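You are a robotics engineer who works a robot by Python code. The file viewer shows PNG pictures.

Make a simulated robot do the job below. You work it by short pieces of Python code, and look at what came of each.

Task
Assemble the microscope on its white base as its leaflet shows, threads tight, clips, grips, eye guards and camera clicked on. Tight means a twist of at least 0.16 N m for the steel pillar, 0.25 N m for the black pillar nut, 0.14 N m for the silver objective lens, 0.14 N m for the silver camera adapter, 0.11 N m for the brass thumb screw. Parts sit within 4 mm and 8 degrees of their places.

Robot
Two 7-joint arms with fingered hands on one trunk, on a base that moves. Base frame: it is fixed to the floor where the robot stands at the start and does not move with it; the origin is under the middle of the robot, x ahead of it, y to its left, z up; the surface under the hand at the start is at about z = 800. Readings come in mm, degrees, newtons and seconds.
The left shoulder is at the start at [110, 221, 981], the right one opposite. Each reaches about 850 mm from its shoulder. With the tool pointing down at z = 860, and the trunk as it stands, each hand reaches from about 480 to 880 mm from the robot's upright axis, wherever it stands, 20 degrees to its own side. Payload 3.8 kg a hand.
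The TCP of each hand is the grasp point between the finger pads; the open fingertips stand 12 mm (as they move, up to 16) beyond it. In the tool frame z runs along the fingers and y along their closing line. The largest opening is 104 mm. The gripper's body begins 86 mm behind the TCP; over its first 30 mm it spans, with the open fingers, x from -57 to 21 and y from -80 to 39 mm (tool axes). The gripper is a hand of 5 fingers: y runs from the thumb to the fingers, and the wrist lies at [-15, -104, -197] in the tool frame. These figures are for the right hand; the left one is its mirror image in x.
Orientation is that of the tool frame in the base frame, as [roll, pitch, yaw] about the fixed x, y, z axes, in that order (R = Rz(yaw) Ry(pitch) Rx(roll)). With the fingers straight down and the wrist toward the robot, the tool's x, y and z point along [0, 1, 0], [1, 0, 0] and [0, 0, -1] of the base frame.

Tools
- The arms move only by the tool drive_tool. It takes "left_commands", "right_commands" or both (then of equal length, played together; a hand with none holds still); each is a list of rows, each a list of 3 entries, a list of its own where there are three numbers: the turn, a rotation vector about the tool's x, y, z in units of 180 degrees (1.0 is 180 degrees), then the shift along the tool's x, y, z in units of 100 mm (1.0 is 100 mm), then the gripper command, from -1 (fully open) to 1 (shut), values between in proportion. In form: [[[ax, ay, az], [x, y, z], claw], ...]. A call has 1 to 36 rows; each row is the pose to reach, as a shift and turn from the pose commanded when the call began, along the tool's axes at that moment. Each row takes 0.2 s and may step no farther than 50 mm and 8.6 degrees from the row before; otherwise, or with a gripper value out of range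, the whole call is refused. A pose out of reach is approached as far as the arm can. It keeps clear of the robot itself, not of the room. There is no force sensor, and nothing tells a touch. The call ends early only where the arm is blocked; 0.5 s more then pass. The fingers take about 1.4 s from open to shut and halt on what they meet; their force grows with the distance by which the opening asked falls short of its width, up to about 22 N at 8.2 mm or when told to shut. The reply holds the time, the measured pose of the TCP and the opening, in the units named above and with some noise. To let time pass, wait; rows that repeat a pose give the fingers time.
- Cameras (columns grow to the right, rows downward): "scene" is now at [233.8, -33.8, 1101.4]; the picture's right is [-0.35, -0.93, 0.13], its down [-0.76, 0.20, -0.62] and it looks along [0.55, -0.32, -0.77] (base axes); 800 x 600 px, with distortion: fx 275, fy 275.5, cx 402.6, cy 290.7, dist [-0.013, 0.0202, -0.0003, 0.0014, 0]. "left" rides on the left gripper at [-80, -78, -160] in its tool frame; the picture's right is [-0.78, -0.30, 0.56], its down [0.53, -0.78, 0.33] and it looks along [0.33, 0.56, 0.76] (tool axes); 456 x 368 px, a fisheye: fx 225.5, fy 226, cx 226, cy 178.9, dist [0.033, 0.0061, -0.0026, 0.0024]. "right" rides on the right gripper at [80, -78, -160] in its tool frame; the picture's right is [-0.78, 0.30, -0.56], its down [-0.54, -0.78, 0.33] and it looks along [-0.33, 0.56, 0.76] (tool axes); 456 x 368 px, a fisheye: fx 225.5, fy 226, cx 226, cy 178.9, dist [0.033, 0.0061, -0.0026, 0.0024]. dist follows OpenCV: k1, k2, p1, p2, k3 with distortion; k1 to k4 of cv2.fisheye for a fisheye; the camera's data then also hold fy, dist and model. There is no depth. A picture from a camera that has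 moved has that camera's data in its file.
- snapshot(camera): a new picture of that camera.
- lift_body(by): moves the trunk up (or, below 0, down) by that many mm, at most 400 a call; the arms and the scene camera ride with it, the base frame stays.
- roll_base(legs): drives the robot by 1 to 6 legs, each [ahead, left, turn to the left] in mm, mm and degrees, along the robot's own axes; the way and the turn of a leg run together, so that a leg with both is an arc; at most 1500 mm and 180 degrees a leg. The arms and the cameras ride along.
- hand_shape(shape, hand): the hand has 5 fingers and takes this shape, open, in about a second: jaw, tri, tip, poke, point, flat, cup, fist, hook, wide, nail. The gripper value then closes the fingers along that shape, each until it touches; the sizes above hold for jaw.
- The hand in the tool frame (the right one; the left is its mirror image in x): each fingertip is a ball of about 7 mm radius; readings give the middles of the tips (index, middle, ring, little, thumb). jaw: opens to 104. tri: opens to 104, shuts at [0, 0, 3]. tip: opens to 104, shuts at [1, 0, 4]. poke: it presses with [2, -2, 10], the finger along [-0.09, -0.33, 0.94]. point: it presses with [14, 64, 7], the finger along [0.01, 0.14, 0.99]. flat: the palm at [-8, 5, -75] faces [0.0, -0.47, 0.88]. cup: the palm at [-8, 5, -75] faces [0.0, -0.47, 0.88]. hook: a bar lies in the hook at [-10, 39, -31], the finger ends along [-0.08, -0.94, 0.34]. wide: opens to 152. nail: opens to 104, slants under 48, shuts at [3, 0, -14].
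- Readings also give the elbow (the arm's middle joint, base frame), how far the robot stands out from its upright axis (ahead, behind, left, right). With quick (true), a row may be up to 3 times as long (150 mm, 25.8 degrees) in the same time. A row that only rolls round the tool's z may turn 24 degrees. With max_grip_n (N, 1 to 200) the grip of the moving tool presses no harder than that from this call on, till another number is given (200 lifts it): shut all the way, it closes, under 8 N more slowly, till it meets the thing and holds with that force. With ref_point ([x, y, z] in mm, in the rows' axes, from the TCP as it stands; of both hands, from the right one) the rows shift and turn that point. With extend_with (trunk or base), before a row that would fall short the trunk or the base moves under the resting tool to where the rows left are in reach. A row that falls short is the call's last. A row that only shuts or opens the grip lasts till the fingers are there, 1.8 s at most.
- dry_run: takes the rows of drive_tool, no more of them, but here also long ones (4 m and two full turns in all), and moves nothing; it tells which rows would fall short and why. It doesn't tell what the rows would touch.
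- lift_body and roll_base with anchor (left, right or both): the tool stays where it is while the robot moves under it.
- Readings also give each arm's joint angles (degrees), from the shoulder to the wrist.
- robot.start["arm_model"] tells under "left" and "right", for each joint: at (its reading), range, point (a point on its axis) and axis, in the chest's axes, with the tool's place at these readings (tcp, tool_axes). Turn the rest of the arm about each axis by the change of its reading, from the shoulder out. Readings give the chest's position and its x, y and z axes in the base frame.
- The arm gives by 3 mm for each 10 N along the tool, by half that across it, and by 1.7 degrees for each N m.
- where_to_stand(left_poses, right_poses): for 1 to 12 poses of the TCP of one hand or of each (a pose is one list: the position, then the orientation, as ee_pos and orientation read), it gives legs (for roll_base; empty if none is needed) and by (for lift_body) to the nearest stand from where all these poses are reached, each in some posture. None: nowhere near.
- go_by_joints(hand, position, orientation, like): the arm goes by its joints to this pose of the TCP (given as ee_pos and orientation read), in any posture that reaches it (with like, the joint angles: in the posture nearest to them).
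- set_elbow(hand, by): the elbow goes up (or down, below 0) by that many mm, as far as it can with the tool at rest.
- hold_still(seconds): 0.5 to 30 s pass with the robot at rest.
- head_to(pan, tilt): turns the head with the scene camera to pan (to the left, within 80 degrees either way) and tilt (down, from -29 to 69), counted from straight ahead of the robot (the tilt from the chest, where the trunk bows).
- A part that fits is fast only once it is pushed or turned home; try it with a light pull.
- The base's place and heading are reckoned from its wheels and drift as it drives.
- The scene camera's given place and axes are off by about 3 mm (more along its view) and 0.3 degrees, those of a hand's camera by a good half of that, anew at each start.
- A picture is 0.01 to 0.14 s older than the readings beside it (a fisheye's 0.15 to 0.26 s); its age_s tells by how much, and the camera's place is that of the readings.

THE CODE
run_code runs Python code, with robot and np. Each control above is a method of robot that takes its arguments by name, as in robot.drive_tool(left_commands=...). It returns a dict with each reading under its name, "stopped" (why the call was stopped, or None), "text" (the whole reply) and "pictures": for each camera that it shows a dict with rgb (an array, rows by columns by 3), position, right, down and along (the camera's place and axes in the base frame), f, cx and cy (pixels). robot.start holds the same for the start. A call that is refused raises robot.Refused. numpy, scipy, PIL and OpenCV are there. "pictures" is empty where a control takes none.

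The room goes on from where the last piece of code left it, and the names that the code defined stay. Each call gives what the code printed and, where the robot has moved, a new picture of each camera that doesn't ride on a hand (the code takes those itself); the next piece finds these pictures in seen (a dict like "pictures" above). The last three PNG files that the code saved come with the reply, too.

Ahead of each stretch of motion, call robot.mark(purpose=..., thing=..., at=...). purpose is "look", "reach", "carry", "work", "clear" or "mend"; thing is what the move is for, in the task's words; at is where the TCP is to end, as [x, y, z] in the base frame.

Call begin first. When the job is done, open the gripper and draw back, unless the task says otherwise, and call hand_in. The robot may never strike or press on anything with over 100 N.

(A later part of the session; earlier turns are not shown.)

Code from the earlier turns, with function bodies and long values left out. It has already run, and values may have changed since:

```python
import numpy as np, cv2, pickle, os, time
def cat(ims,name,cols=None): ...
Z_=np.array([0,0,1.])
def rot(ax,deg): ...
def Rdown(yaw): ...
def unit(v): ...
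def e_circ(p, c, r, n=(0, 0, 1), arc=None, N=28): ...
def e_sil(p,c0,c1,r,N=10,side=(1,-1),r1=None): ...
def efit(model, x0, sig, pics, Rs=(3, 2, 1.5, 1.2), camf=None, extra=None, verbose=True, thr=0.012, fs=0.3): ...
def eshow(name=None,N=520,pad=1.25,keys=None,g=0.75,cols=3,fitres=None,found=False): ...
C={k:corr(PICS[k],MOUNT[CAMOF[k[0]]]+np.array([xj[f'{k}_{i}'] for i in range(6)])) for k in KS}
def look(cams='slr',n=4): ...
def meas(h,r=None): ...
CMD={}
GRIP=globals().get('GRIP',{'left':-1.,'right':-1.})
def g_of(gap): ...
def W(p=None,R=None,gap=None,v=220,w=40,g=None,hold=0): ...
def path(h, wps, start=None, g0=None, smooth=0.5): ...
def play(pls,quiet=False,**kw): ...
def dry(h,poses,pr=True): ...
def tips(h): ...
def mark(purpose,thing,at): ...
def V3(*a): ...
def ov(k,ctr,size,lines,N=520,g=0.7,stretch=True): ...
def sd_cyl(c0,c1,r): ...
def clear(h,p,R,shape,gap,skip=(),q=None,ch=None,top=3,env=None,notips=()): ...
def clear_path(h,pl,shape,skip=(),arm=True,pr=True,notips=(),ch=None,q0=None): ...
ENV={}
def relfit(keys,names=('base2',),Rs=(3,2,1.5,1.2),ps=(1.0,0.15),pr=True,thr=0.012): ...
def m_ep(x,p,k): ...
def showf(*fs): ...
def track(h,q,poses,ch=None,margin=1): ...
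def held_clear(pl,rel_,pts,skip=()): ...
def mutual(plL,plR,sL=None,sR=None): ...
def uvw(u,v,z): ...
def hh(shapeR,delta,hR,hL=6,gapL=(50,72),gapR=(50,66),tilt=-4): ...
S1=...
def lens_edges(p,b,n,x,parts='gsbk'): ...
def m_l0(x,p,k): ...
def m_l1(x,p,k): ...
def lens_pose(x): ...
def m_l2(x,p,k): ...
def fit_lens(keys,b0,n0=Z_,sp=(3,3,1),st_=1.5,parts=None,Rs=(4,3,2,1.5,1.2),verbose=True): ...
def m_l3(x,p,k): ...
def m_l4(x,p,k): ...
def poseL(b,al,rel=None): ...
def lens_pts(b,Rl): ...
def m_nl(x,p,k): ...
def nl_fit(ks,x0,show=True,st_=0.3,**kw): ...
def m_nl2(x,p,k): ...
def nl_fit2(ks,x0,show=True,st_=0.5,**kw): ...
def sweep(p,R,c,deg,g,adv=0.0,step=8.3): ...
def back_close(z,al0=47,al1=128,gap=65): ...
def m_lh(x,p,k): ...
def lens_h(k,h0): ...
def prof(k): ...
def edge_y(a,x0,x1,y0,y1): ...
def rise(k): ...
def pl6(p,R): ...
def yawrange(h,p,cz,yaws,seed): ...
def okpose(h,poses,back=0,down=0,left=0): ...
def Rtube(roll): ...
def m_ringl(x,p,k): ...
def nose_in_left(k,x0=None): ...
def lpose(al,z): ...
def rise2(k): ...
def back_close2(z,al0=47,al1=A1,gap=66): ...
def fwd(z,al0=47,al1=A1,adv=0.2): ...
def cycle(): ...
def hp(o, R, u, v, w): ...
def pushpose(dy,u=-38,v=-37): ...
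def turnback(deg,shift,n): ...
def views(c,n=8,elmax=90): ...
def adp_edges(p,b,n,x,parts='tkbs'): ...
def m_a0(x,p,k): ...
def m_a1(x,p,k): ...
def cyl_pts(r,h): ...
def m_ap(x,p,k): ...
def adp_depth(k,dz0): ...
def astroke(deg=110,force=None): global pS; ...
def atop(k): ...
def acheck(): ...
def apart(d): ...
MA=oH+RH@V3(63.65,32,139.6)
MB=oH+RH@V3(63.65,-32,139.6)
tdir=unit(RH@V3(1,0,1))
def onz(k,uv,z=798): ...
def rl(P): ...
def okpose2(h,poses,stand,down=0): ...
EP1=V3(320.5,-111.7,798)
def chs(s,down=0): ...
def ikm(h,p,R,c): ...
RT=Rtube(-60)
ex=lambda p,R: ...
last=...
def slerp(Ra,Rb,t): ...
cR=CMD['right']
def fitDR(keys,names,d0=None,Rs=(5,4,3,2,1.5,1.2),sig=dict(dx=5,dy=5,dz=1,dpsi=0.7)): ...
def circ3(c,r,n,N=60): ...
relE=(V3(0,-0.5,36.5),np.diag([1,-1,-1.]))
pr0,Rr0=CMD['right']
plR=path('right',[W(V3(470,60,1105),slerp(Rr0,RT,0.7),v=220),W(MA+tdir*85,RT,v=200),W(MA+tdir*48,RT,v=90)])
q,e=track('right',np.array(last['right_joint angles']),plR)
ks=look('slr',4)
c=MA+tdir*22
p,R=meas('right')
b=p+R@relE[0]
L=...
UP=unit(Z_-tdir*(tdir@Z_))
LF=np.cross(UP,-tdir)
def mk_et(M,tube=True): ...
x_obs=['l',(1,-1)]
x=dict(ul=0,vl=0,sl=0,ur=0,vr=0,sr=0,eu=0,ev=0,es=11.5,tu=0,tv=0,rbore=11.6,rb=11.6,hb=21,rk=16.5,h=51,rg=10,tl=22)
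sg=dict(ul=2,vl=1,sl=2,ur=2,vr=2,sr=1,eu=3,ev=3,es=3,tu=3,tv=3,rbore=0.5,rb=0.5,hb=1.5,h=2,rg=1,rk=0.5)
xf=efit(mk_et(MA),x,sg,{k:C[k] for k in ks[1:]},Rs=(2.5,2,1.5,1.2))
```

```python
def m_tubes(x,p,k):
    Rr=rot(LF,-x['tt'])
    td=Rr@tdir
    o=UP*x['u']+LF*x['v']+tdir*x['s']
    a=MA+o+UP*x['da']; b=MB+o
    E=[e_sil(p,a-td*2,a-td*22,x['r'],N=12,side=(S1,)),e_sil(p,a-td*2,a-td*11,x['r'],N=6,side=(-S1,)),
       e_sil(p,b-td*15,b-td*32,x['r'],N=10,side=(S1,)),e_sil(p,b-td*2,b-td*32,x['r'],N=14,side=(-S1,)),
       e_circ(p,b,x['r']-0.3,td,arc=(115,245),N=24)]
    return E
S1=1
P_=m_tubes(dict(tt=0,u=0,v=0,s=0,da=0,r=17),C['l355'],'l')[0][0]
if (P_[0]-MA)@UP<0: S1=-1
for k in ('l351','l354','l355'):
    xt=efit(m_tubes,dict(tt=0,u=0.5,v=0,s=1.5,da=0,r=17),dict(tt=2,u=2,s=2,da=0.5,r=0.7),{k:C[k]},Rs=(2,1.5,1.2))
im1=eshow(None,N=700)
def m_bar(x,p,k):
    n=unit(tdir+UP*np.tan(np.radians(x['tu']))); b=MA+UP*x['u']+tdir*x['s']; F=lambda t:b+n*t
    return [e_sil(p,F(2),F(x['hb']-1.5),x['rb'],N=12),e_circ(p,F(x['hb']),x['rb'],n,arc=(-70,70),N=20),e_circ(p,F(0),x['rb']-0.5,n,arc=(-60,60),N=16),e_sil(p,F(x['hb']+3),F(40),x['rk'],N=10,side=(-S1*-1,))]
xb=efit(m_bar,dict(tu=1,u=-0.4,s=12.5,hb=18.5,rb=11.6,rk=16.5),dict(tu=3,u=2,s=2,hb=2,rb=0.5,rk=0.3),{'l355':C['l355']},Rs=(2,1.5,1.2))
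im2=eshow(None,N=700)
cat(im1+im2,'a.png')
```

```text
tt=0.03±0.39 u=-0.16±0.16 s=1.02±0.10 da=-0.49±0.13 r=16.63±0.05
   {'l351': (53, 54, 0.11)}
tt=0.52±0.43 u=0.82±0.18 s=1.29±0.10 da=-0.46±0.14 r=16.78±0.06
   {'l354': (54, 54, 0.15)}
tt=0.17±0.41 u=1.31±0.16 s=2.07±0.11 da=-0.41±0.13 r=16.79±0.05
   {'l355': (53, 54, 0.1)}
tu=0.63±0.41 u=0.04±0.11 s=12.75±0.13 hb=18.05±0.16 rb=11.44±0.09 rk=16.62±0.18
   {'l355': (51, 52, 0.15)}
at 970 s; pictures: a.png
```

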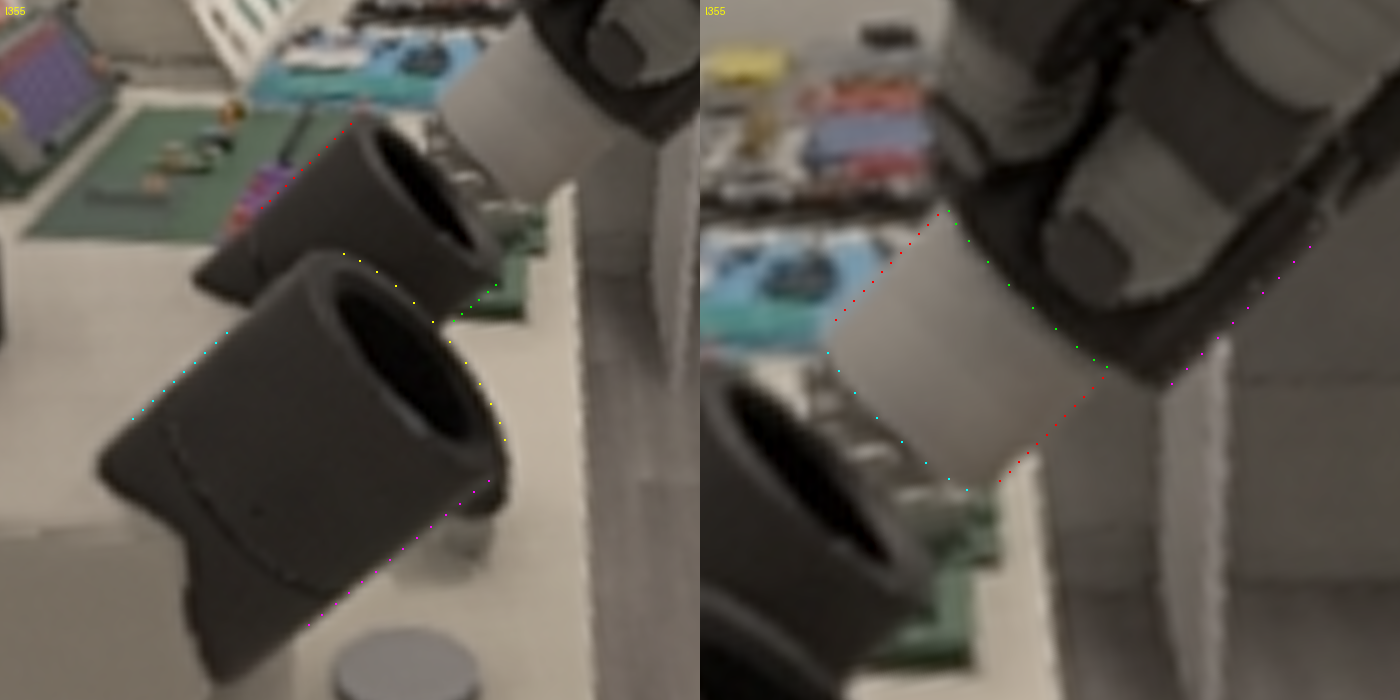

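```python
p,R=CMD['right']
p2=p+UP*0.9-LF*0.4-tdir*8.2
play({'right':[(p+(p2-p)*0.5,R,1.0),(p2,R,1.0),(p2,R,1.0),(p2,R,1.0)]})
ks=look('lr',4); print(ks)
def meas_et(kl,kr,M,es,S=None):
    xt=efit(m_tubes,dict(tt=0,u=1.0,v=0,s=1.8,da=-0.45,r=16.8),dict(tt=0.5,u=2,s=2,da=0.3,r=0.1),{kl:C[kl]},Rs=(2,1.5,1.2)); i1=eshow(None,N=500)
    xb=efit(m_bar,dict(tu=0.6,u=xt['u']+xt['da'],s=xt['s']+es,hb=18.05,rb=11.45,rk=16.6),dict(tu=3,u=2,s=2,rb=0.1,rk=0.1),{kl:C[kl]},Rs=(2,1.5,1.2)); i2=eshow(None,N=500)
    eu=xb['u']-xt['u']-xt['da']; es=xb['s']-xt['s']
    x=dict(xf,eu=eu,es=es,tu=xb['tu'],ev=0,hb=18.05,rbore=12)
    xr=efit(mk_et(M),x,dict(ur=2,vr=2,ev=2,tv=2,rbore=1),{kr:C[kr]},Rs=(2,1.5,1.2)); i3=eshow(None,N=500)
    print('eu %.2f ev %.2f es %.2f tu %.1f tv %.1f'%(eu,xr['ev'],es,xb['tu']-xt['tt'],xr['tv']))
    cat(i1+i2+i3,'a.png'); return eu,xr['ev'],es
meas_et(ks[0],ks[1],MA,2.5)
```

```text
r t 971.2 p [ 569.54  157.37 1103.19] z [0.494, -0.5, -0.711] yaw 22.4 err [ 0.26 -0.41  1.68] [0.24 0.23 0.5 ] gap 26.0 q [88, 0, -95, 113, 14, -82, 49] elb [248, -89, 1237]
['l356', 'r356']
tt=-0.01±0.32 u=0.31±0.13 s=1.52±0.10 da=-0.49±0.12 r=16.75±0.04
   {'l356': (52, 54, 0.09)}
tu=0.01±0.35 u=1.66±0.14 s=5.81±0.09 rb=11.49±0.07 rk=16.63±0.09
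   {'l356': (50, 52, 0.14)}
ur=3.55±0.15 vr=-0.42±0.11 ev=0.48±0.28 tv=-1.12±0.43 rbore=11.62±0.17
   {'r356': (49, 72, 0.27)}
eu 1.85 ev 0.48 es 4.29 tu 0.0 tv -1.1
at 971 s; pictures: scene, a.png
```

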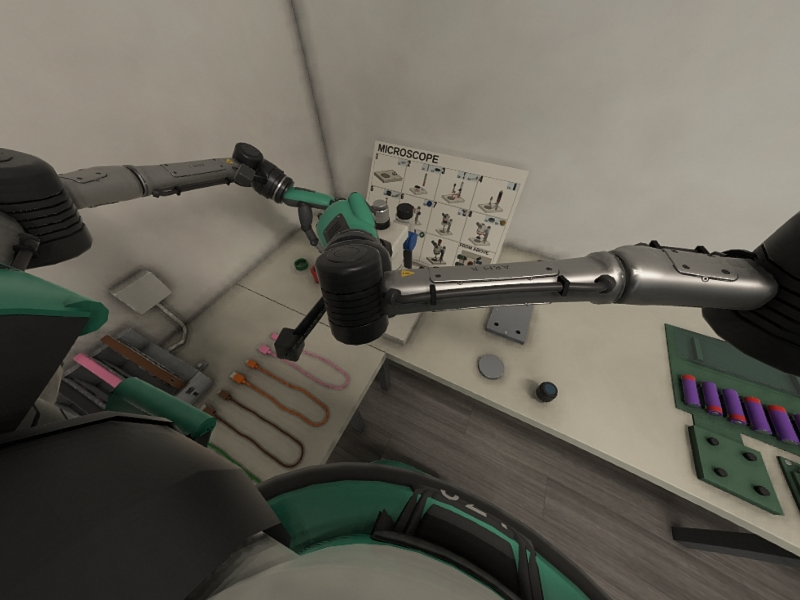

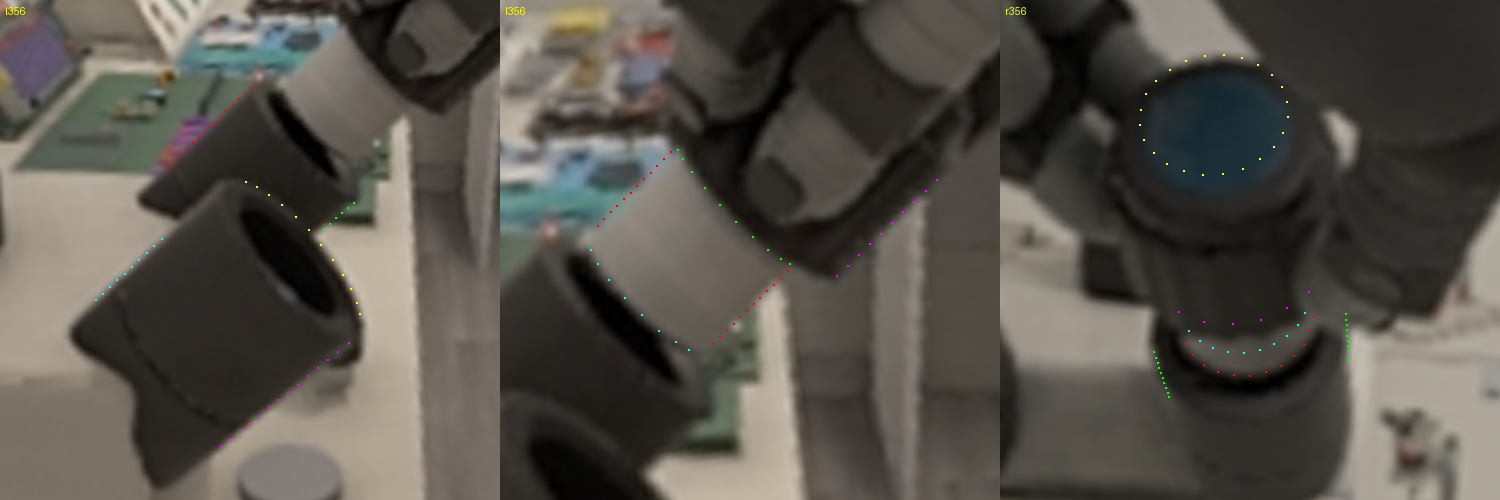

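```python
best=None
for ur in (0,1.5,3):
    x=dict(xf,eu=1.85,es=4.29,tu=0,ev=0,hb=18.05,rbore=12,ur=ur,vr=0,sr=0)
    xr=efit(mk_et(MA),x,dict(ur=2,vr=2,ev=2,tv=2,rbore=1,h=2,eu=1),{'r356':C['r356']},Rs=(2,1.5,1.2))
    if ur==0: i3=eshow(None,N=600)
    if ur==1.5: i4=eshow(None,N=600)
x=dict(xf,eu=-0.86,es=10.7,tu=0.5,ev=0,hb=18.05,rbore=12,ur=3,vr=0,sr=0)
xr=efit(mk_et(MA),x,dict(ur=2,vr=2,ev=2,tv=2,rbore=1,h=2,eu=1),{'r355':C['r355']},Rs=(2,1.5,1.2))
i5=eshow(None,N=600)
cat(i3+i4+i5+[ov('l356',MA+tdir*4,60,[],N=600,g=0.5)],'a.png',2)
```

```text
ur=1.04±0.35 vr=-0.86±0.13 eu=0.23±0.37 ev=-0.74±0.25 tv=0.06±0.38 rbore=13.38±0.29 h=50.77±0.29
   {'r356': (65, 72, 0.19)}
ur=2.83±0.41 vr=-0.55±0.13 eu=-0.76±0.43 ev=0.86±0.36 tv=-2.31±0.46 rbore=11.28±0.34 h=53.32±0.25
   {'r356': (56, 72, 0.21)}
ur=4.06±0.38 vr=-0.33±0.13 eu=2.67±0.42 ev=1.34±0.30 tv=-2.04±0.48 rbore=12.24±0.30 h=47.79±0.33
   {'r356': (51, 72, 0.23)}
ur=3.97±0.34 vr=0.40±0.12 eu=-2.22±0.36 ev=0.49±0.25 tv=-0.38±0.33 rbore=13.80±0.28 h=50.79±0.28
   {'r355': (68, 72, 0.14)}
at 971 s; pictures: a.png
```

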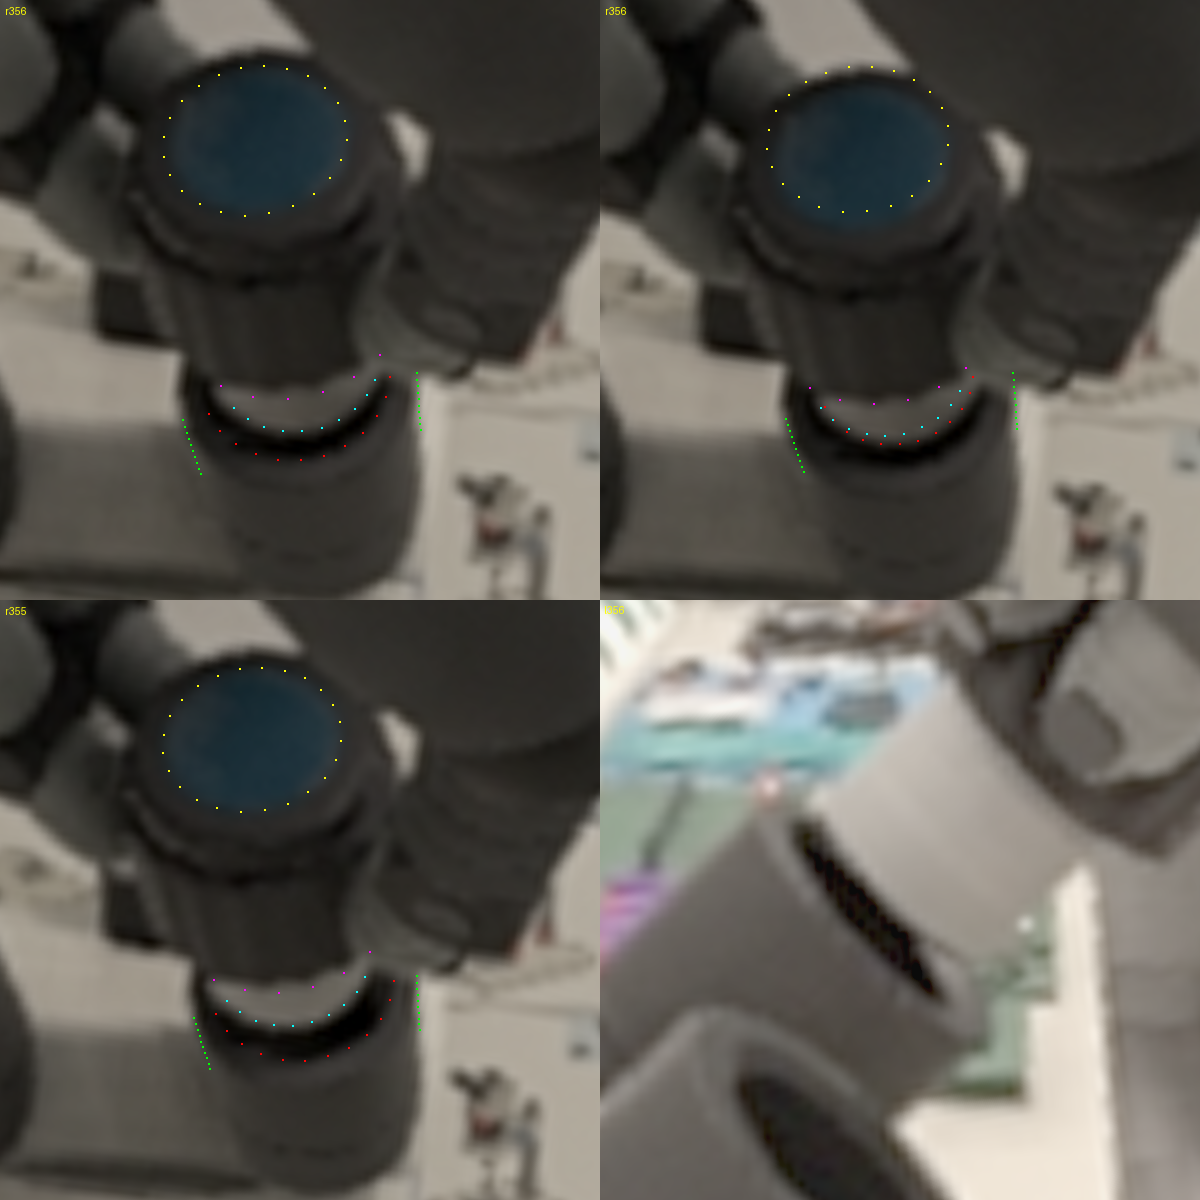

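```python
p,R=CMD['right']
c1=p-UP*1.2+LF*0.6
pl=[(c1-tdir*1.5,R,1.0),(c1-tdir*4,R,1.0),(c1-tdir*6.5,R,1.0),(c1-tdir*9,R,1.0),(c1-tdir*9,R,1.0),(c1-tdir*9,R,1.0)]
play({'right':pl})
print(tips('right')[[0,1,4]])
ks=look('lr',4); print(ks)
xt=efit(m_tubes,dict(tt=0,u=0.6,v=0,s=1.6,da=-0.45,r=16.8),dict(tt=0.5,u=2,s=2,da=0.3,r=0.1),{ks[0]:C[ks[0]]},Rs=(2,1.5,1.2))
cat([ov(ks[0],MA+tdir*4,80,[],N=600,g=0.6),ov(ks[1],MA+tdir*15,80,[],N=600,g=0.6)],'a.png',2)
```

```text
r t 972.5 p [ 573.46  154.49 1096.09] z [0.492, -0.503, -0.711] yaw 22.2 err [-0.1   0.25  1.79] [0.13 0.3  0.34] gap 25.6 q [87, 0, -96, 112, 14, -81, 50] elb [247, -90, 1234]
[[  9.1  17.6   3.9]
 [ -8.9  18.8   3.6]
 [  0.7 -22.6   3.5]]
['l357', 'r357']
tt=-0.23±0.31 u=0.56±0.13 s=0.88±0.12 da=-0.54±0.12 r=16.75±0.04
   {'l357': (52, 54, 0.07)}
at 973 s; pictures: scene, a.png
```

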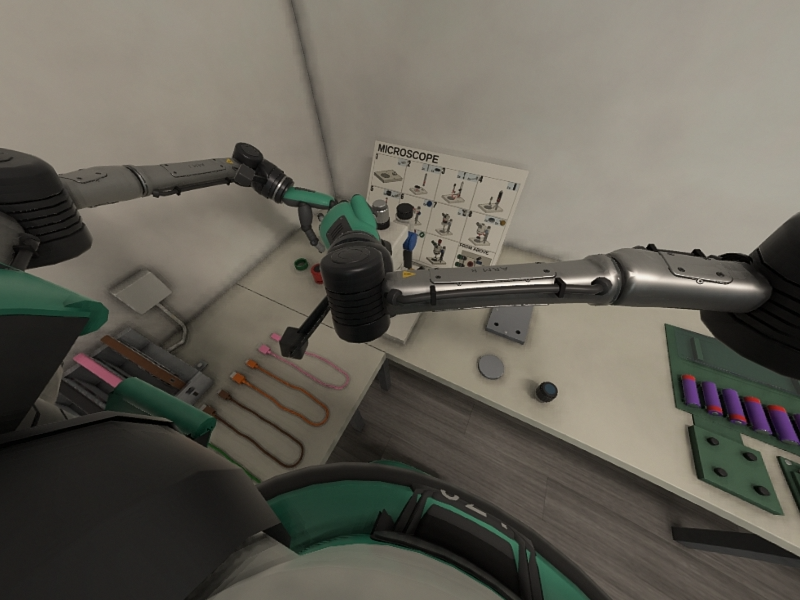

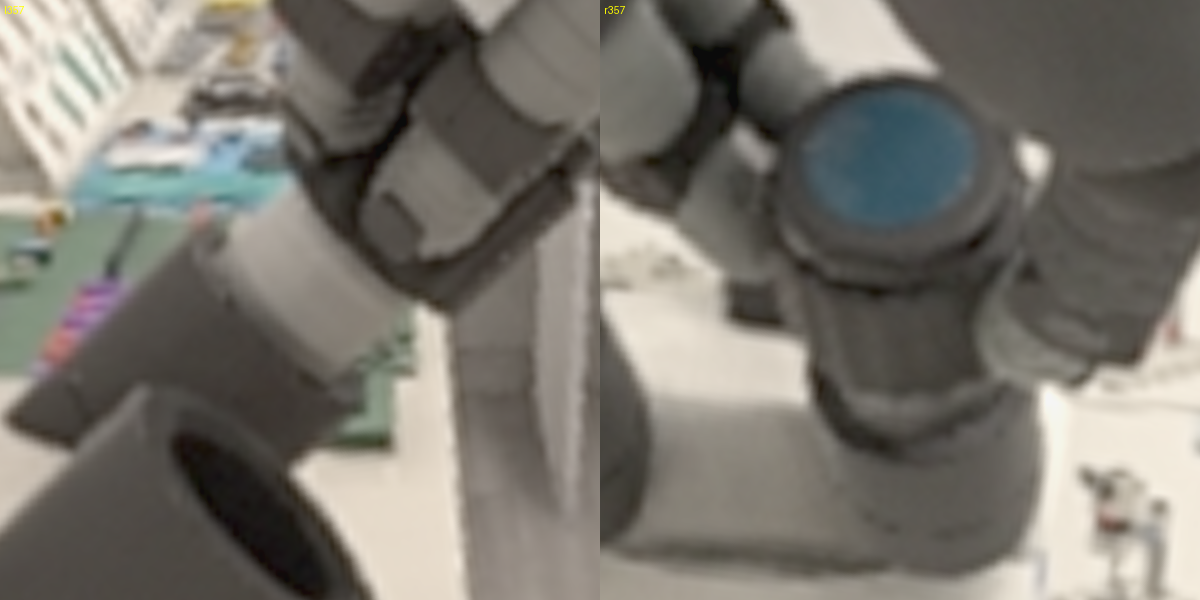

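```python
def m_bar2(x,p,k):
    n=unit(tdir+UP*np.tan(np.radians(x['tu']))); b=x_M[0]+UP*x['u']+tdir*x['s']; F=lambda t:b+n*t
    return [e_sil(p,F(x['h0']),F(x['hb']-1.5),x['rb'],N=8),e_circ(p,F(x['hb']),x['rb'],n,arc=(-70,70),N=20),e_sil(p,F(x['hb']+3),F(40),x['rk'],N=10,side=(S1,))]
x_M=[MA]
xb=efit(m_bar2,dict(tu=0,u=0.5,s=-3,hb=18.05,rb=11.45,rk=16.6,h0=8),dict(u=2,s=3,tu=1),{ks[0]:C[ks[0]]},Rs=(3,2,1.5,1.2))
es=xb['s']-xt['s']; print('es',es,'eu',xb['u']-xt['u']-xt['da'])
left_=18.05+es
if 11<left_<16:
    p,R=CMD['right']; mark('carry','eyepiece',p-tdir*(left_+1.5))
    pl=path('right',[W(p-tdir*(left_+1.5),v=14)],smooth=0.3)
    play({'right':pl+[pl[-1]]*2})
    print(tips('right')[[0,1,4]])
    ks=look('lr',4); print(ks)
    xt=efit(m_tubes,dict(tt=0,u=0.6,v=0,s=1.2,da=-0.45,r=16.8),dict(tt=0.5,u=2,s=2,da=0.3,r=0.1),{ks[0]:C[ks[0]]},Rs=(2,1.5,1.2))
    cat([ov(ks[0],MA+tdir*4,80,[],N=600,g=0.6),ov(ks[1],MA+tdir*15,80,[],N=600,g=0.6)],'a.png',2)
```

```text
tu=1.25±0.36 u=0.11±0.18 s=-2.22±0.10
   {'l357': (34, 36, 0.15)}
es -3.10087044660312 eu 0.09711027835190744
r t 974.6 p [ 581.4   146.23 1084.49] z [0.493, -0.504, -0.709] yaw 22.2 err [-0.26  0.34  1.82] [0.04 0.21 0.3 ] gap 25.4 q [86, 0, -97, 111, 12, -79, 50] elb [244, -91, 1227]
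[[  9.1  17.6   3.9]
 [ -8.9  18.8   3.6]
 [  1.6 -22.    3.1]]
['l358', 'r358']
tt=-0.16±0.30 u=-0.14±0.12 s=0.84±0.11 da=-0.55±0.12 r=16.78±0.05
   {'l358': (53, 54, 0.08)}
at 975 s; pictures: scene, a.png
```

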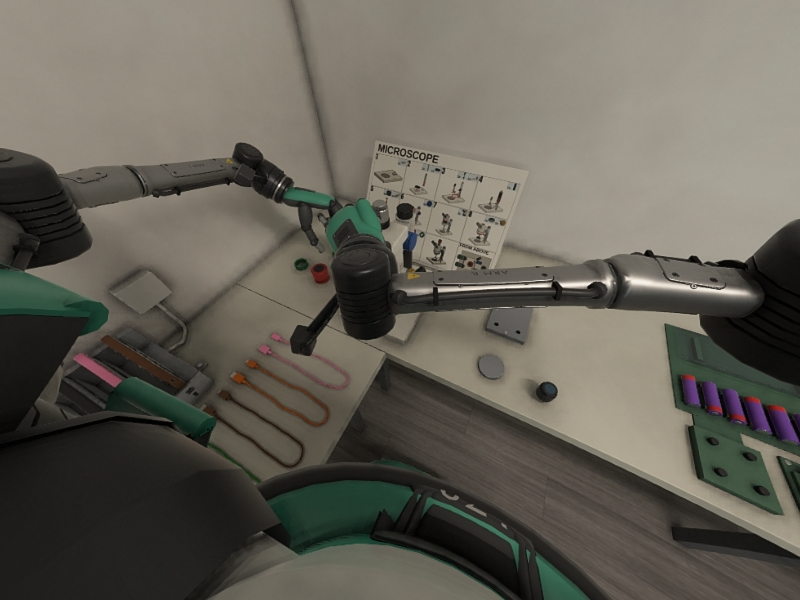

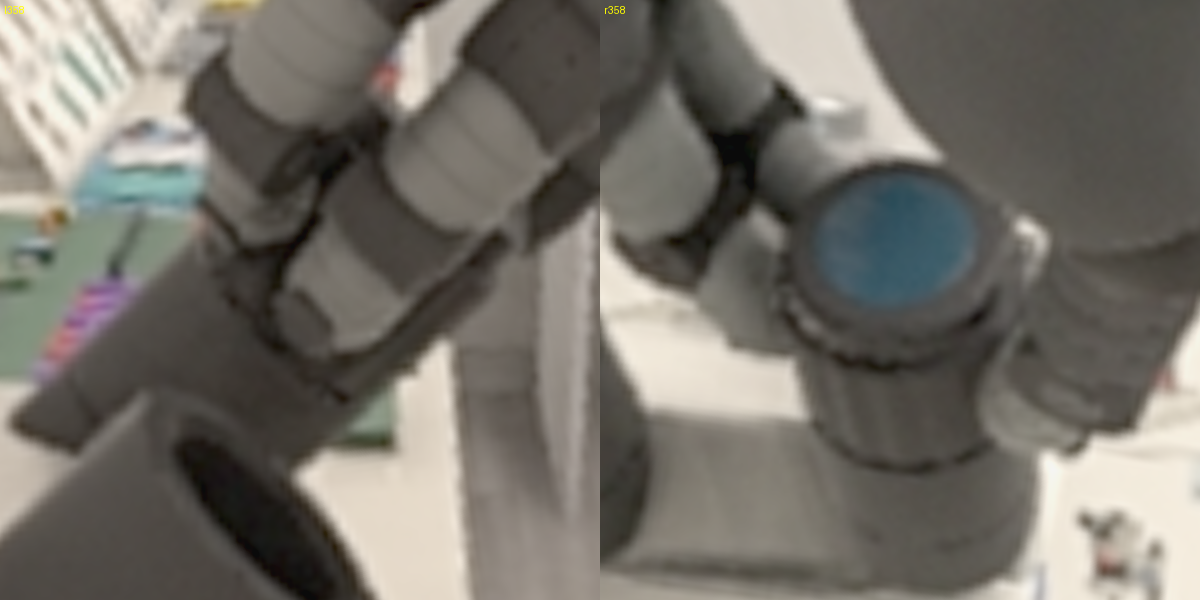

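```python
pA_seat=CMD['right'][0].copy(); print('seat rel',(pA_seat-MA)@np.array([UP,LF,tdir]).T)
ENV['epA']=sd_cyl(MA,MA+tdir*33,16.8)
xe=dict(x=EP1[0],y=EP1[1],z=798,hb=18,hk=43,h=50.5,rk=16.6,rg=10.3,rt=13.5,rb=11.5,barrel=0)
relfit(['s354'],names=('base2','holder','cam'))
xe1=efit(m_ep,xe,dict(x=3,y=3),{k:C[k] for k in ('s354','s351')}); eshow('a.png',N=400)
RP1=Rdown(-12)
p,R=CMD['right']
plR=[(p,R,g_of(46))]+path('right',[W(p+tdir*45,v=110),W(V3(455,50,1085),slerp(R,RP1,0.4),v=220),W(EP1+Z_*120,RP1,gap=58),W(EP1+Z_*78,RP1,v=130)],g0=g_of(46))
clear_path('right',plR,'tri'); dry('right',plR)
q,e=track('right',np.array(last['right_joint angles']),plR); print(q.round(),e)
```

```text
seat rel [-0.3   0.2  14.35]
s354 [-0.41  0.09  0.59  0.04 -0.01  0.04] n 165 / 212 med 0.12
x=320.56±0.07 y=-110.84±0.11
   {'s354': (50, 50, 0.22), 's351': (50, 50, 0.13)}
right clear [(4.0, 'epA', 'tipI', 3), (10.6, 'head', 'tipM', 0), (23.0, 'ep1', 'tipM', 16), (45.2, 'adp', 'tipM', 0), (65.0, 'desk', 'tipM', 16)] ik 0.0 rows 17
right dry: every row is in reach
[ 64.  69. -96. 126.  33. -42.  49.] 0.046911664446419025
at 975 s; pictures: scene, a.png
```

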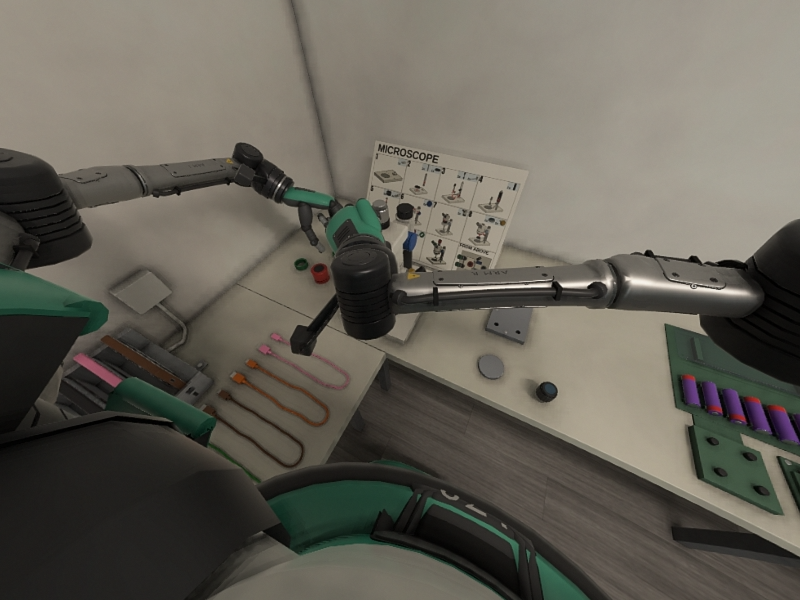

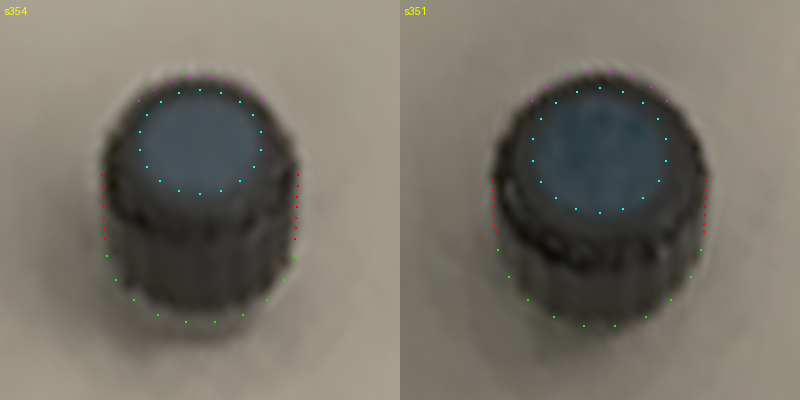

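```python
p,R=CMD['right']
mark('clear','eyepiece',p+tdir*45)
pl=[(p,R,g_of(50))]+path('right',[W(p+tdir*45,v=120)],g0=g_of(50),smooth=0.3)
clear_path('right',pl,'tri')
ok=play({'right':pl})
ks=look('l',3)
EP1=V3(320.6,-111.2,798)
PG=EP1+V3(0.6,-0.3,36.0)-RP1[:,1]*0.3
plR=path('right',[W(V3(455,55,1090),slerp(R,RP1,0.4),v=220),W(EP1+Z_*125,RP1,gap=56),W(EP1+Z_*75,RP1,v=160),W(PG,RP1,gap=52,v=100)])
cl=clear_path('right',plR,'tri')
if ok and cl[0][0]>5:
    mark('reach','eyepiece',PG)
    play({'right':plR+[plR[-1]]})
    k2=look('sr',3)
    xe1=efit(m_ep,dict(xe,x=EP1[0],y=EP1[1]),dict(x=3,y=3),{k2[1]:C[k2[1]]})
    cat([ov(ks[0],MA+tdir*4,100,[],N=500,g=0.6)]+eshow(None,N=500,pad=2),'a.png')
```

```text
right clear [(9.2, 'epA', 'tipT', 0), (12.2, 'head', 'tipM', 0), (44.3, 'adp', 'tipM', 0), (102.9, 'arm', 'tipT', 0), (117.5, 'tscrew', 'tipT', 0)] ik 0.1 rows 5
r t 977.1 p [ 559.48  170.02 1116.29] z [0.493, -0.504, -0.709] yaw 22.2 err [-0.02  1.3   1.8 ] [0.04 0.21 0.3 ] gap 49.5 q [87, -2, -93, 115, 15, -85, 48] elb [253, -82, 1235]
right clear [(7.7, 'ep1', 'tipT', 15), (9.4, 'epA', 'tipI', 1), (23.0, 'desk', 'tipM', 15), (41.6, 'head', 'tipM', 1), (48.4, 'riser', 'tipI', 15)] ik 0.1 rows 16
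r t 980.9 p [ 317.56 -109.58  834.99] z [-0.006, 0.007, -1.0] yaw -12.1 err [-3.35  1.86  0.99] [ 0.38  0.33 -0.09] gap 53.1 q [56, 65, -94, 121, 26, -39, 50] elb [-73, -178, 1178]
x=321.68±0.09 y=-112.96±0.11
   {'r360': (48, 50, 0.26)}
at 981 s; pictures: scene, a.png
```

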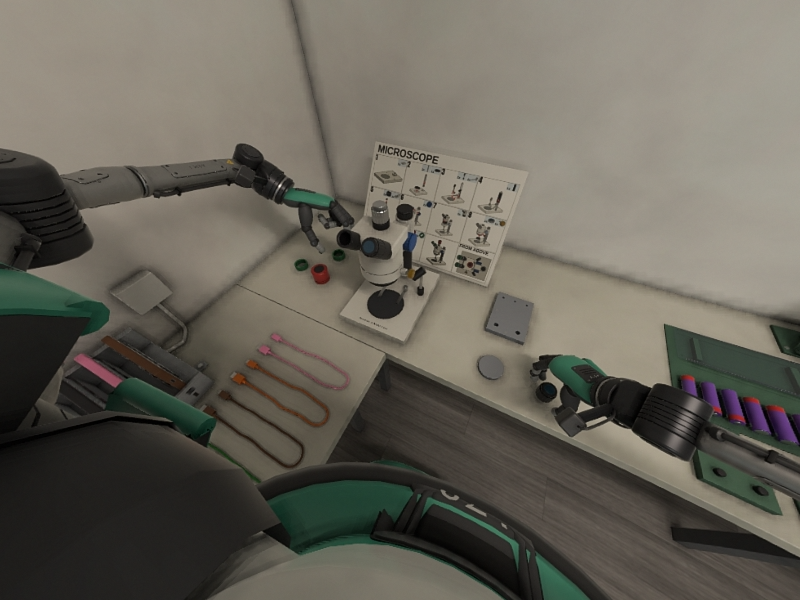

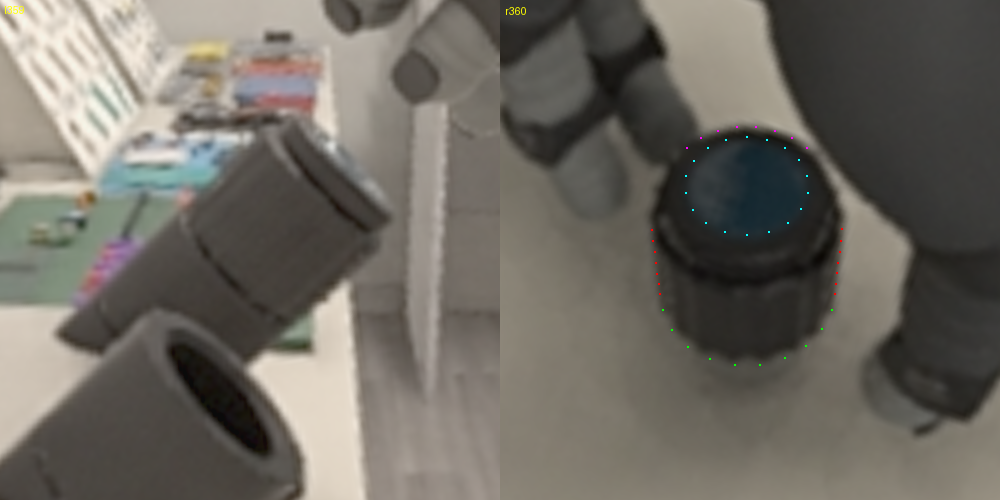

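```python
p,R=meas('right'); CMD['right']=(p-V3(0,0,1.0),rot(Z_,0)@R)
R=CMD['right'][1]
PG=V3(321.6,-112.6,834.0)-RP1[:,1]*0.2
play({'right':[(PG,RP1,g_of(46)),(PG,RP1,g_of(42)),(PG,RP1,1.0)]},max_grip_n=14)
print(tips('right')[[0,1,4]])
k2=look('r',3)
cat([ov(k2[0],EP1+Z_*25,110,[])],'a.png')
ENV.pop('ep1',None)
plR=path('right',[W(PG+Z_*45,v=110),W(V3(455,110,1115),slerp(RP1,RT,0.7),v=220),W(MB+tdir*90,RT,v=200),W(MB+tdir*46,RT,v=90)])
clear_path('right',plR,'tri'); held_clear(plR,relE,cyl_pts(16.7,51)); mutual([(*CMD['left'],GRIP['left'])],plR,'tri','tri'); dry('right',plR+[(MB+tdir*12,RT,1)])
print(clear('right',MB+tdir*14,RT,'tri',26),clear('right',MB+tdir*14,RT,'tri',46))
```

```text
r t 982.3 p [ 323.08 -113.05  835.89] z [0.001, -0.004, -1.0] yaw -12.0 err [ 1.68 -0.49  1.89] [-0.22 -0.06  0.01] gap 28.8 q [56, 65, -94, 120, 26, -39, 51] elb [-72, -182, 1175]
[[  8.8  21.    3.8]
 [ -8.3  20.6   4.9]
 [ -0.5 -23.4   3. ]]
right clear [(27.9, 'desk', 'tipM', 0), (33.2, 'epA', 'tipT', 19), (35.0, 'head', 'tipM', 19), (62.1, 'riser', 'index', 0), (80.5, 'adp', 'tipM', 19)] ik 0.0 rows 20
held [(2.4, 'desk', 0), (9.5, 'head', 19), (14.9, 'epA', 13), (60.1, 'adp', 19)]
mutual (42.5, 15, (np.int64(98), np.int64(95)))
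right dry: every row is in reach
[(4.1, 'head', 'tipM'), (15.7, 'epA', 'thumb'), (60.6, 'adp', 'tipM')] [(10.4, 'head', 'tipM'), (11.8, 'epA', 'thumb'), (62.8, 'adp', 'tipM')]
at 982 s; pictures: scene, a.png
```

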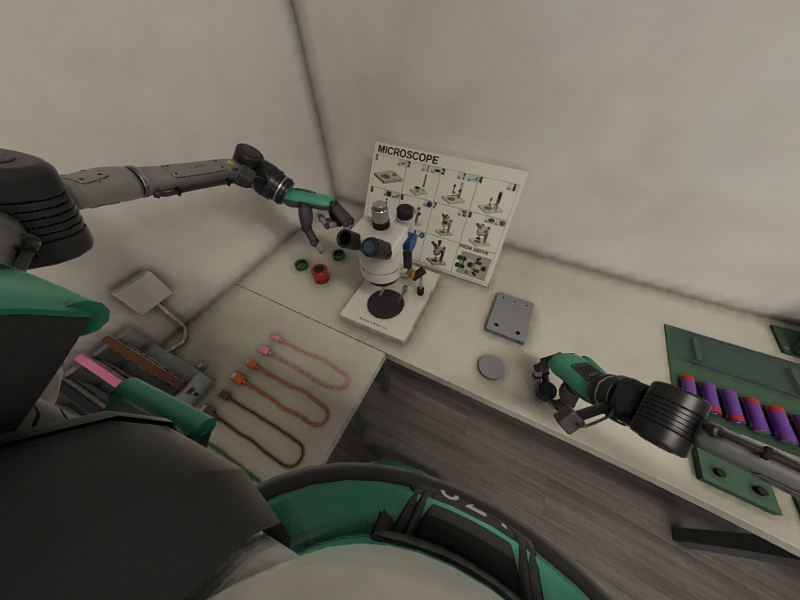

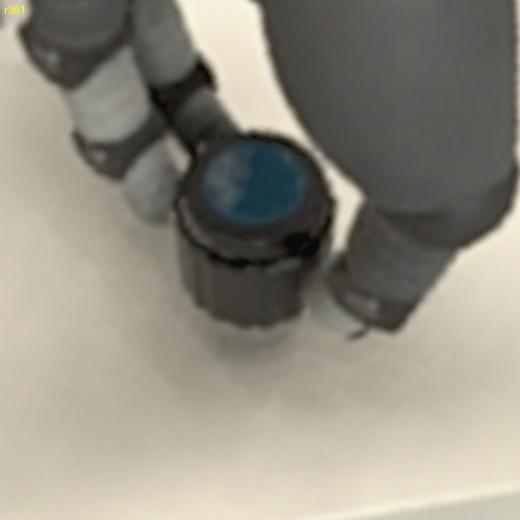

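```python
relE=(V3(0,-0.5,37.5),np.diag([1,-1,-1.]))
plR=path('right',[W(PG+Z_*45,v=110),W(V3(450,125,1125),slerp(RP1,RT,0.7),v=230),W(MB+tdir*100,RT,v=200),W(MB+tdir*47-Z_*1.0,RT,v=100)])
clear_path('right',plR,'tri'); held_clear(plR,relE,cyl_pts(16.7,51)); mutual([(*CMD['left'],GRIP['left'])],plR,'tri','tri'); t=dry('right',plR)
if 'every row' in t:
    mark('carry','eyepiece',MB+tdir*17)
    play({'right':plR+[plR[-1]]*2})
    print(tips('right')[[0,1,4]])
    ks=look('slr',4); print(ks)
    c=MB+tdir*22
    p,R=meas('right'); b=p+R@relE[0]
    L=[circ3(MB,17,tdir),circ3(MB,11.8,tdir),circ3(b,11.6,R[:,2]),circ3(b-R[:,2]*18,16.7,R[:,2]),circ3(b-R[:,2]*51,10.3,R[:,2])]
    cat([ov(ks[1],c,100,L,N=640),ov(ks[2],c,100,L,N=640)],'a.png',2)
```

```text
right clear [(28.0, 'desk', 'tipM', 0), (33.4, 'epA', 'tipT', 19), (35.3, 'head', 'tipM', 19), (62.2, 'riser', 'index', 0), (81.1, 'adp', 'tipM', 19)] ik 0.0 rows 20
held [(1.5, 'desk', 0), (8.8, 'head', 19), (27.4, 'epA', 13), (60.1, 'adp', 19)]
mutual (33.8, 15, (np.int64(98), np.int64(95)))
right dry: every row is in reach
r t 986.9 p [ 612.27  207.9  1106.29] z [0.497, -0.509, -0.702] yaw 22.3 err [0.79 1.14 1.32] [-0.32 -0.21  0.21] gap 27.2 q [82, -13, -92, 98, 11, -82, 44] elb [278, -31, 1211]
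[[  7.3  21.4   3.9]
 [ -9.1  19.6   3.9]
 [  0.2 -21.1   3. ]]
['s362', 'l362', 'r362']
at 987 s; pictures: scene, a.png
```

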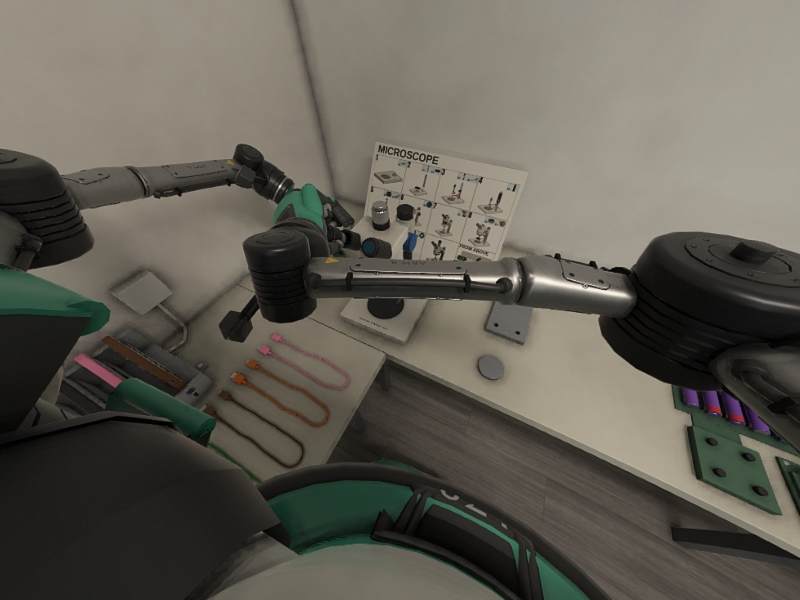

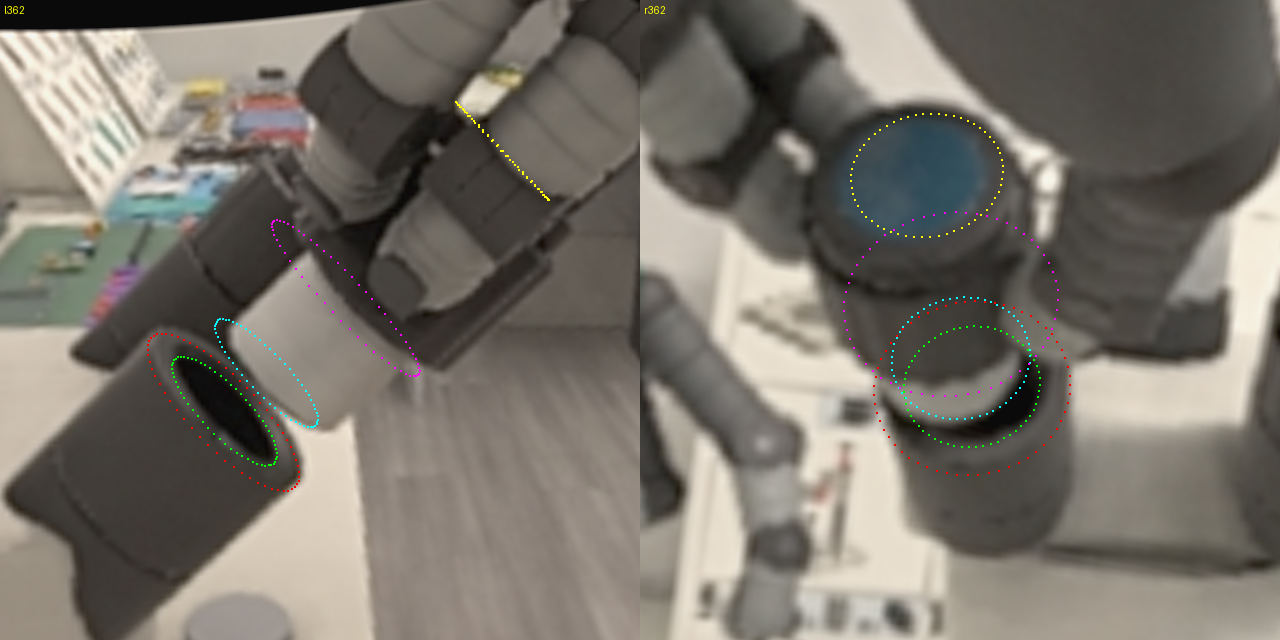

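```python
def m_tb(x,p,k):
    td=rot(LF,-x['tt'])@tdir; b=MB+UP*x['u']+tdir*x['s']
    return [e_sil(p,b-td*8,b-td*32,x['r'],N=12,side=(S1,)),e_sil(p,b-td*2,b-td*32,x['r'],N=14,side=(-S1,)),e_circ(p,b,x['r']-0.3,td,arc=(95,135),N=12),e_circ(p,b,x['r']-0.3,td,arc=(225,265),N=12),e_circ(p,b,12.6,td,arc=(-60,60),N=20)]
def m_barM(x,p,k):
    n=unit(tdir+UP*np.tan(np.radians(x['tu']))); b=x_M[0]+UP*x['u']+tdir*x['s']+LF*x['v']; F=lambda t:b+n*t
    return [e_sil(p,F(2),F(x['hb']-1.5),x['rb'],N=12),e_circ(p,F(x['hb']),x['rb'],n,arc=(-70,70),N=20),e_circ(p,F(0),x['rb']-0.5,n,arc=(-60,60),N=16),e_sil(p,F(x['hb']+3),F(40),x['rk'],N=10,side=(S1,))]
x_M=[MB]
def meas_b(kl,kr,es,eu=0,ev=0,ur=2):
    xt=efit(m_tubes,dict(tt=0,u=0.6,v=0,s=1.3,da=-0.5,r=16.76),dict(tt=0.3,u=2,s=2,r=0.1),{kl:C[kl]},Rs=(2,1.5,1.2)); i1=eshow(None,N=450)
    xb=efit(m_barM,dict(tu=0,v=ev,u=xt['u']+eu,s=xt['s']+es,hb=18.05,rb=11.45,rk=16.6),dict(tu=3,u=2,s=2,rb=0.1,rk=0.1),{kl:C[kl]},Rs=(2,1.5,1.2)); i2=eshow(None,N=450)
    eu=xb['u']-xt['u']; es=xb['s']-xt['s']
    res=[]
    for u_ in (ur-1.5,ur,ur+1.5):
        x=dict(xf,eu=eu-1.4,es=es,tu=xb['tu'],ev=ev,hb=18.05,rbore=13.4,h=50.8,ur=u_,vr=0,sr=0)
        xr=efit(mk_et(MB),x,dict(ur=2,vr=2,ev=2,tv=2,eu=1,h=0.5),{kr:C[kr]},Rs=(2,1.5,1.2)); res.append((int((efit.last[4][kr][2]>0.5).sum()),xr,eshow(None,N=450)))
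    n_,xr,i3=max(res,key=lambda r:r[0])
    print('eu %.2f (right cam %.2f) ev %.2f es %.2f tu %.1f tv %.1f'%(eu,xr['eu'],xr['ev'],es,xb['tu']-xt['tt'],xr['tv']))
    cat(i1+i2+i3,'a.png'); return eu,xr['ev'],es
meas_b(ks[1],ks[2],10,-1.5,2.2)
```

```text
tt=0.08±0.21 u=0.16±0.08 s=1.68±0.10 r=16.79±0.04
   {'l362': (50, 54, 0.06)}
tu=0.16±0.26 u=-2.03±0.09 s=11.34±0.07 rb=11.69±0.06 rk=16.61±0.08
   {'l362': (48, 52, 0.11)}
ur=2.67±0.15 vr=0.19±0.08 eu=-3.33±0.20 ev=2.96±0.23 tv=-0.15±0.31 h=50.90±0.24
   {'r362': (69, 72, 0.15)}
ur=2.68±0.15 vr=0.20±0.08 eu=-3.34±0.20 ev=2.93±0.22 tv=-0.13±0.31 h=50.91±0.24
   {'r362': (70, 72, 0.15)}
ur=2.68±0.15 vr=0.20±0.08 eu=-3.33±0.20 ev=2.91±0.22 tv=-0.11±0.31 h=50.90±0.24
   {'r362': (70, 72, 0.14)}
eu -2.20 (right cam -3.34) ev 2.93 es 9.66 tu 0.1 tv -0.1
at 987 s; pictures: a.png
```

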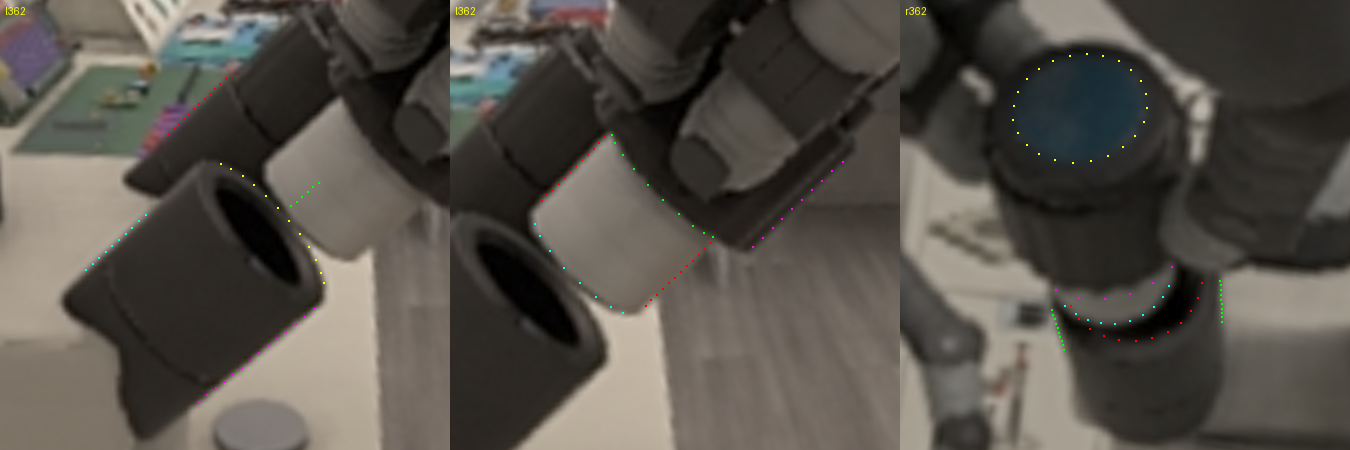

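```python
p,R=CMD['right']
p2=p+UP*1.3-LF*2.7-tdir*7.2
play({'right':[(p+(p2-p)*0.5,R,1.0),(p2,R,1.0),(p2,R,1.0),(p2,R,1.0)]})
ks=look('lr',4); print(ks)
meas_b(ks[0],ks[1],3,0,0,ur=1.5)
```

```text
r t 987.9 p [ 615.61  201.52 1102.49] z [0.497, -0.509, -0.702] yaw 22.3 err [1.87 0.95 1.7 ] [-0.32 -0.21  0.21] gap 27.1 q [82, -12, -92, 98, 10, -81, 44] elb [272, -33, 1212]
['l363', 'r363']
tt=0.05±0.21 u=0.04±0.08 s=1.33±0.16 r=16.80±0.04
   {'l363': (40, 54, 0.07)}
tu=0.28±0.26 u=0.04±0.08 s=3.78±0.07 rb=11.68±0.05 rk=16.63±0.08
   {'l363': (52, 52, 0.12)}
ur=1.34±0.14 vr=0.06±0.07 eu=-0.64±0.19 ev=0.61±0.22 tv=-0.41±0.32 h=50.95±0.24
   {'r363': (69, 72, 0.12)}
ur=1.36±0.14 vr=0.06±0.08 eu=-0.66±0.19 ev=0.59±0.23 tv=-0.39±0.32 h=50.92±0.24
   {'r363': (70, 72, 0.11)}
ur=3.75±0.19 vr=0.48±0.10 eu=-2.99±0.23 ev=0.15±0.24 tv=-0.37±0.32 h=50.88±0.24
   {'r363': (68, 72, 0.14)}
eu 0.00 (right cam -0.66) ev 0.59 es 2.45 tu 0.2 tv -0.4
at 988 s; pictures: scene, a.png
```

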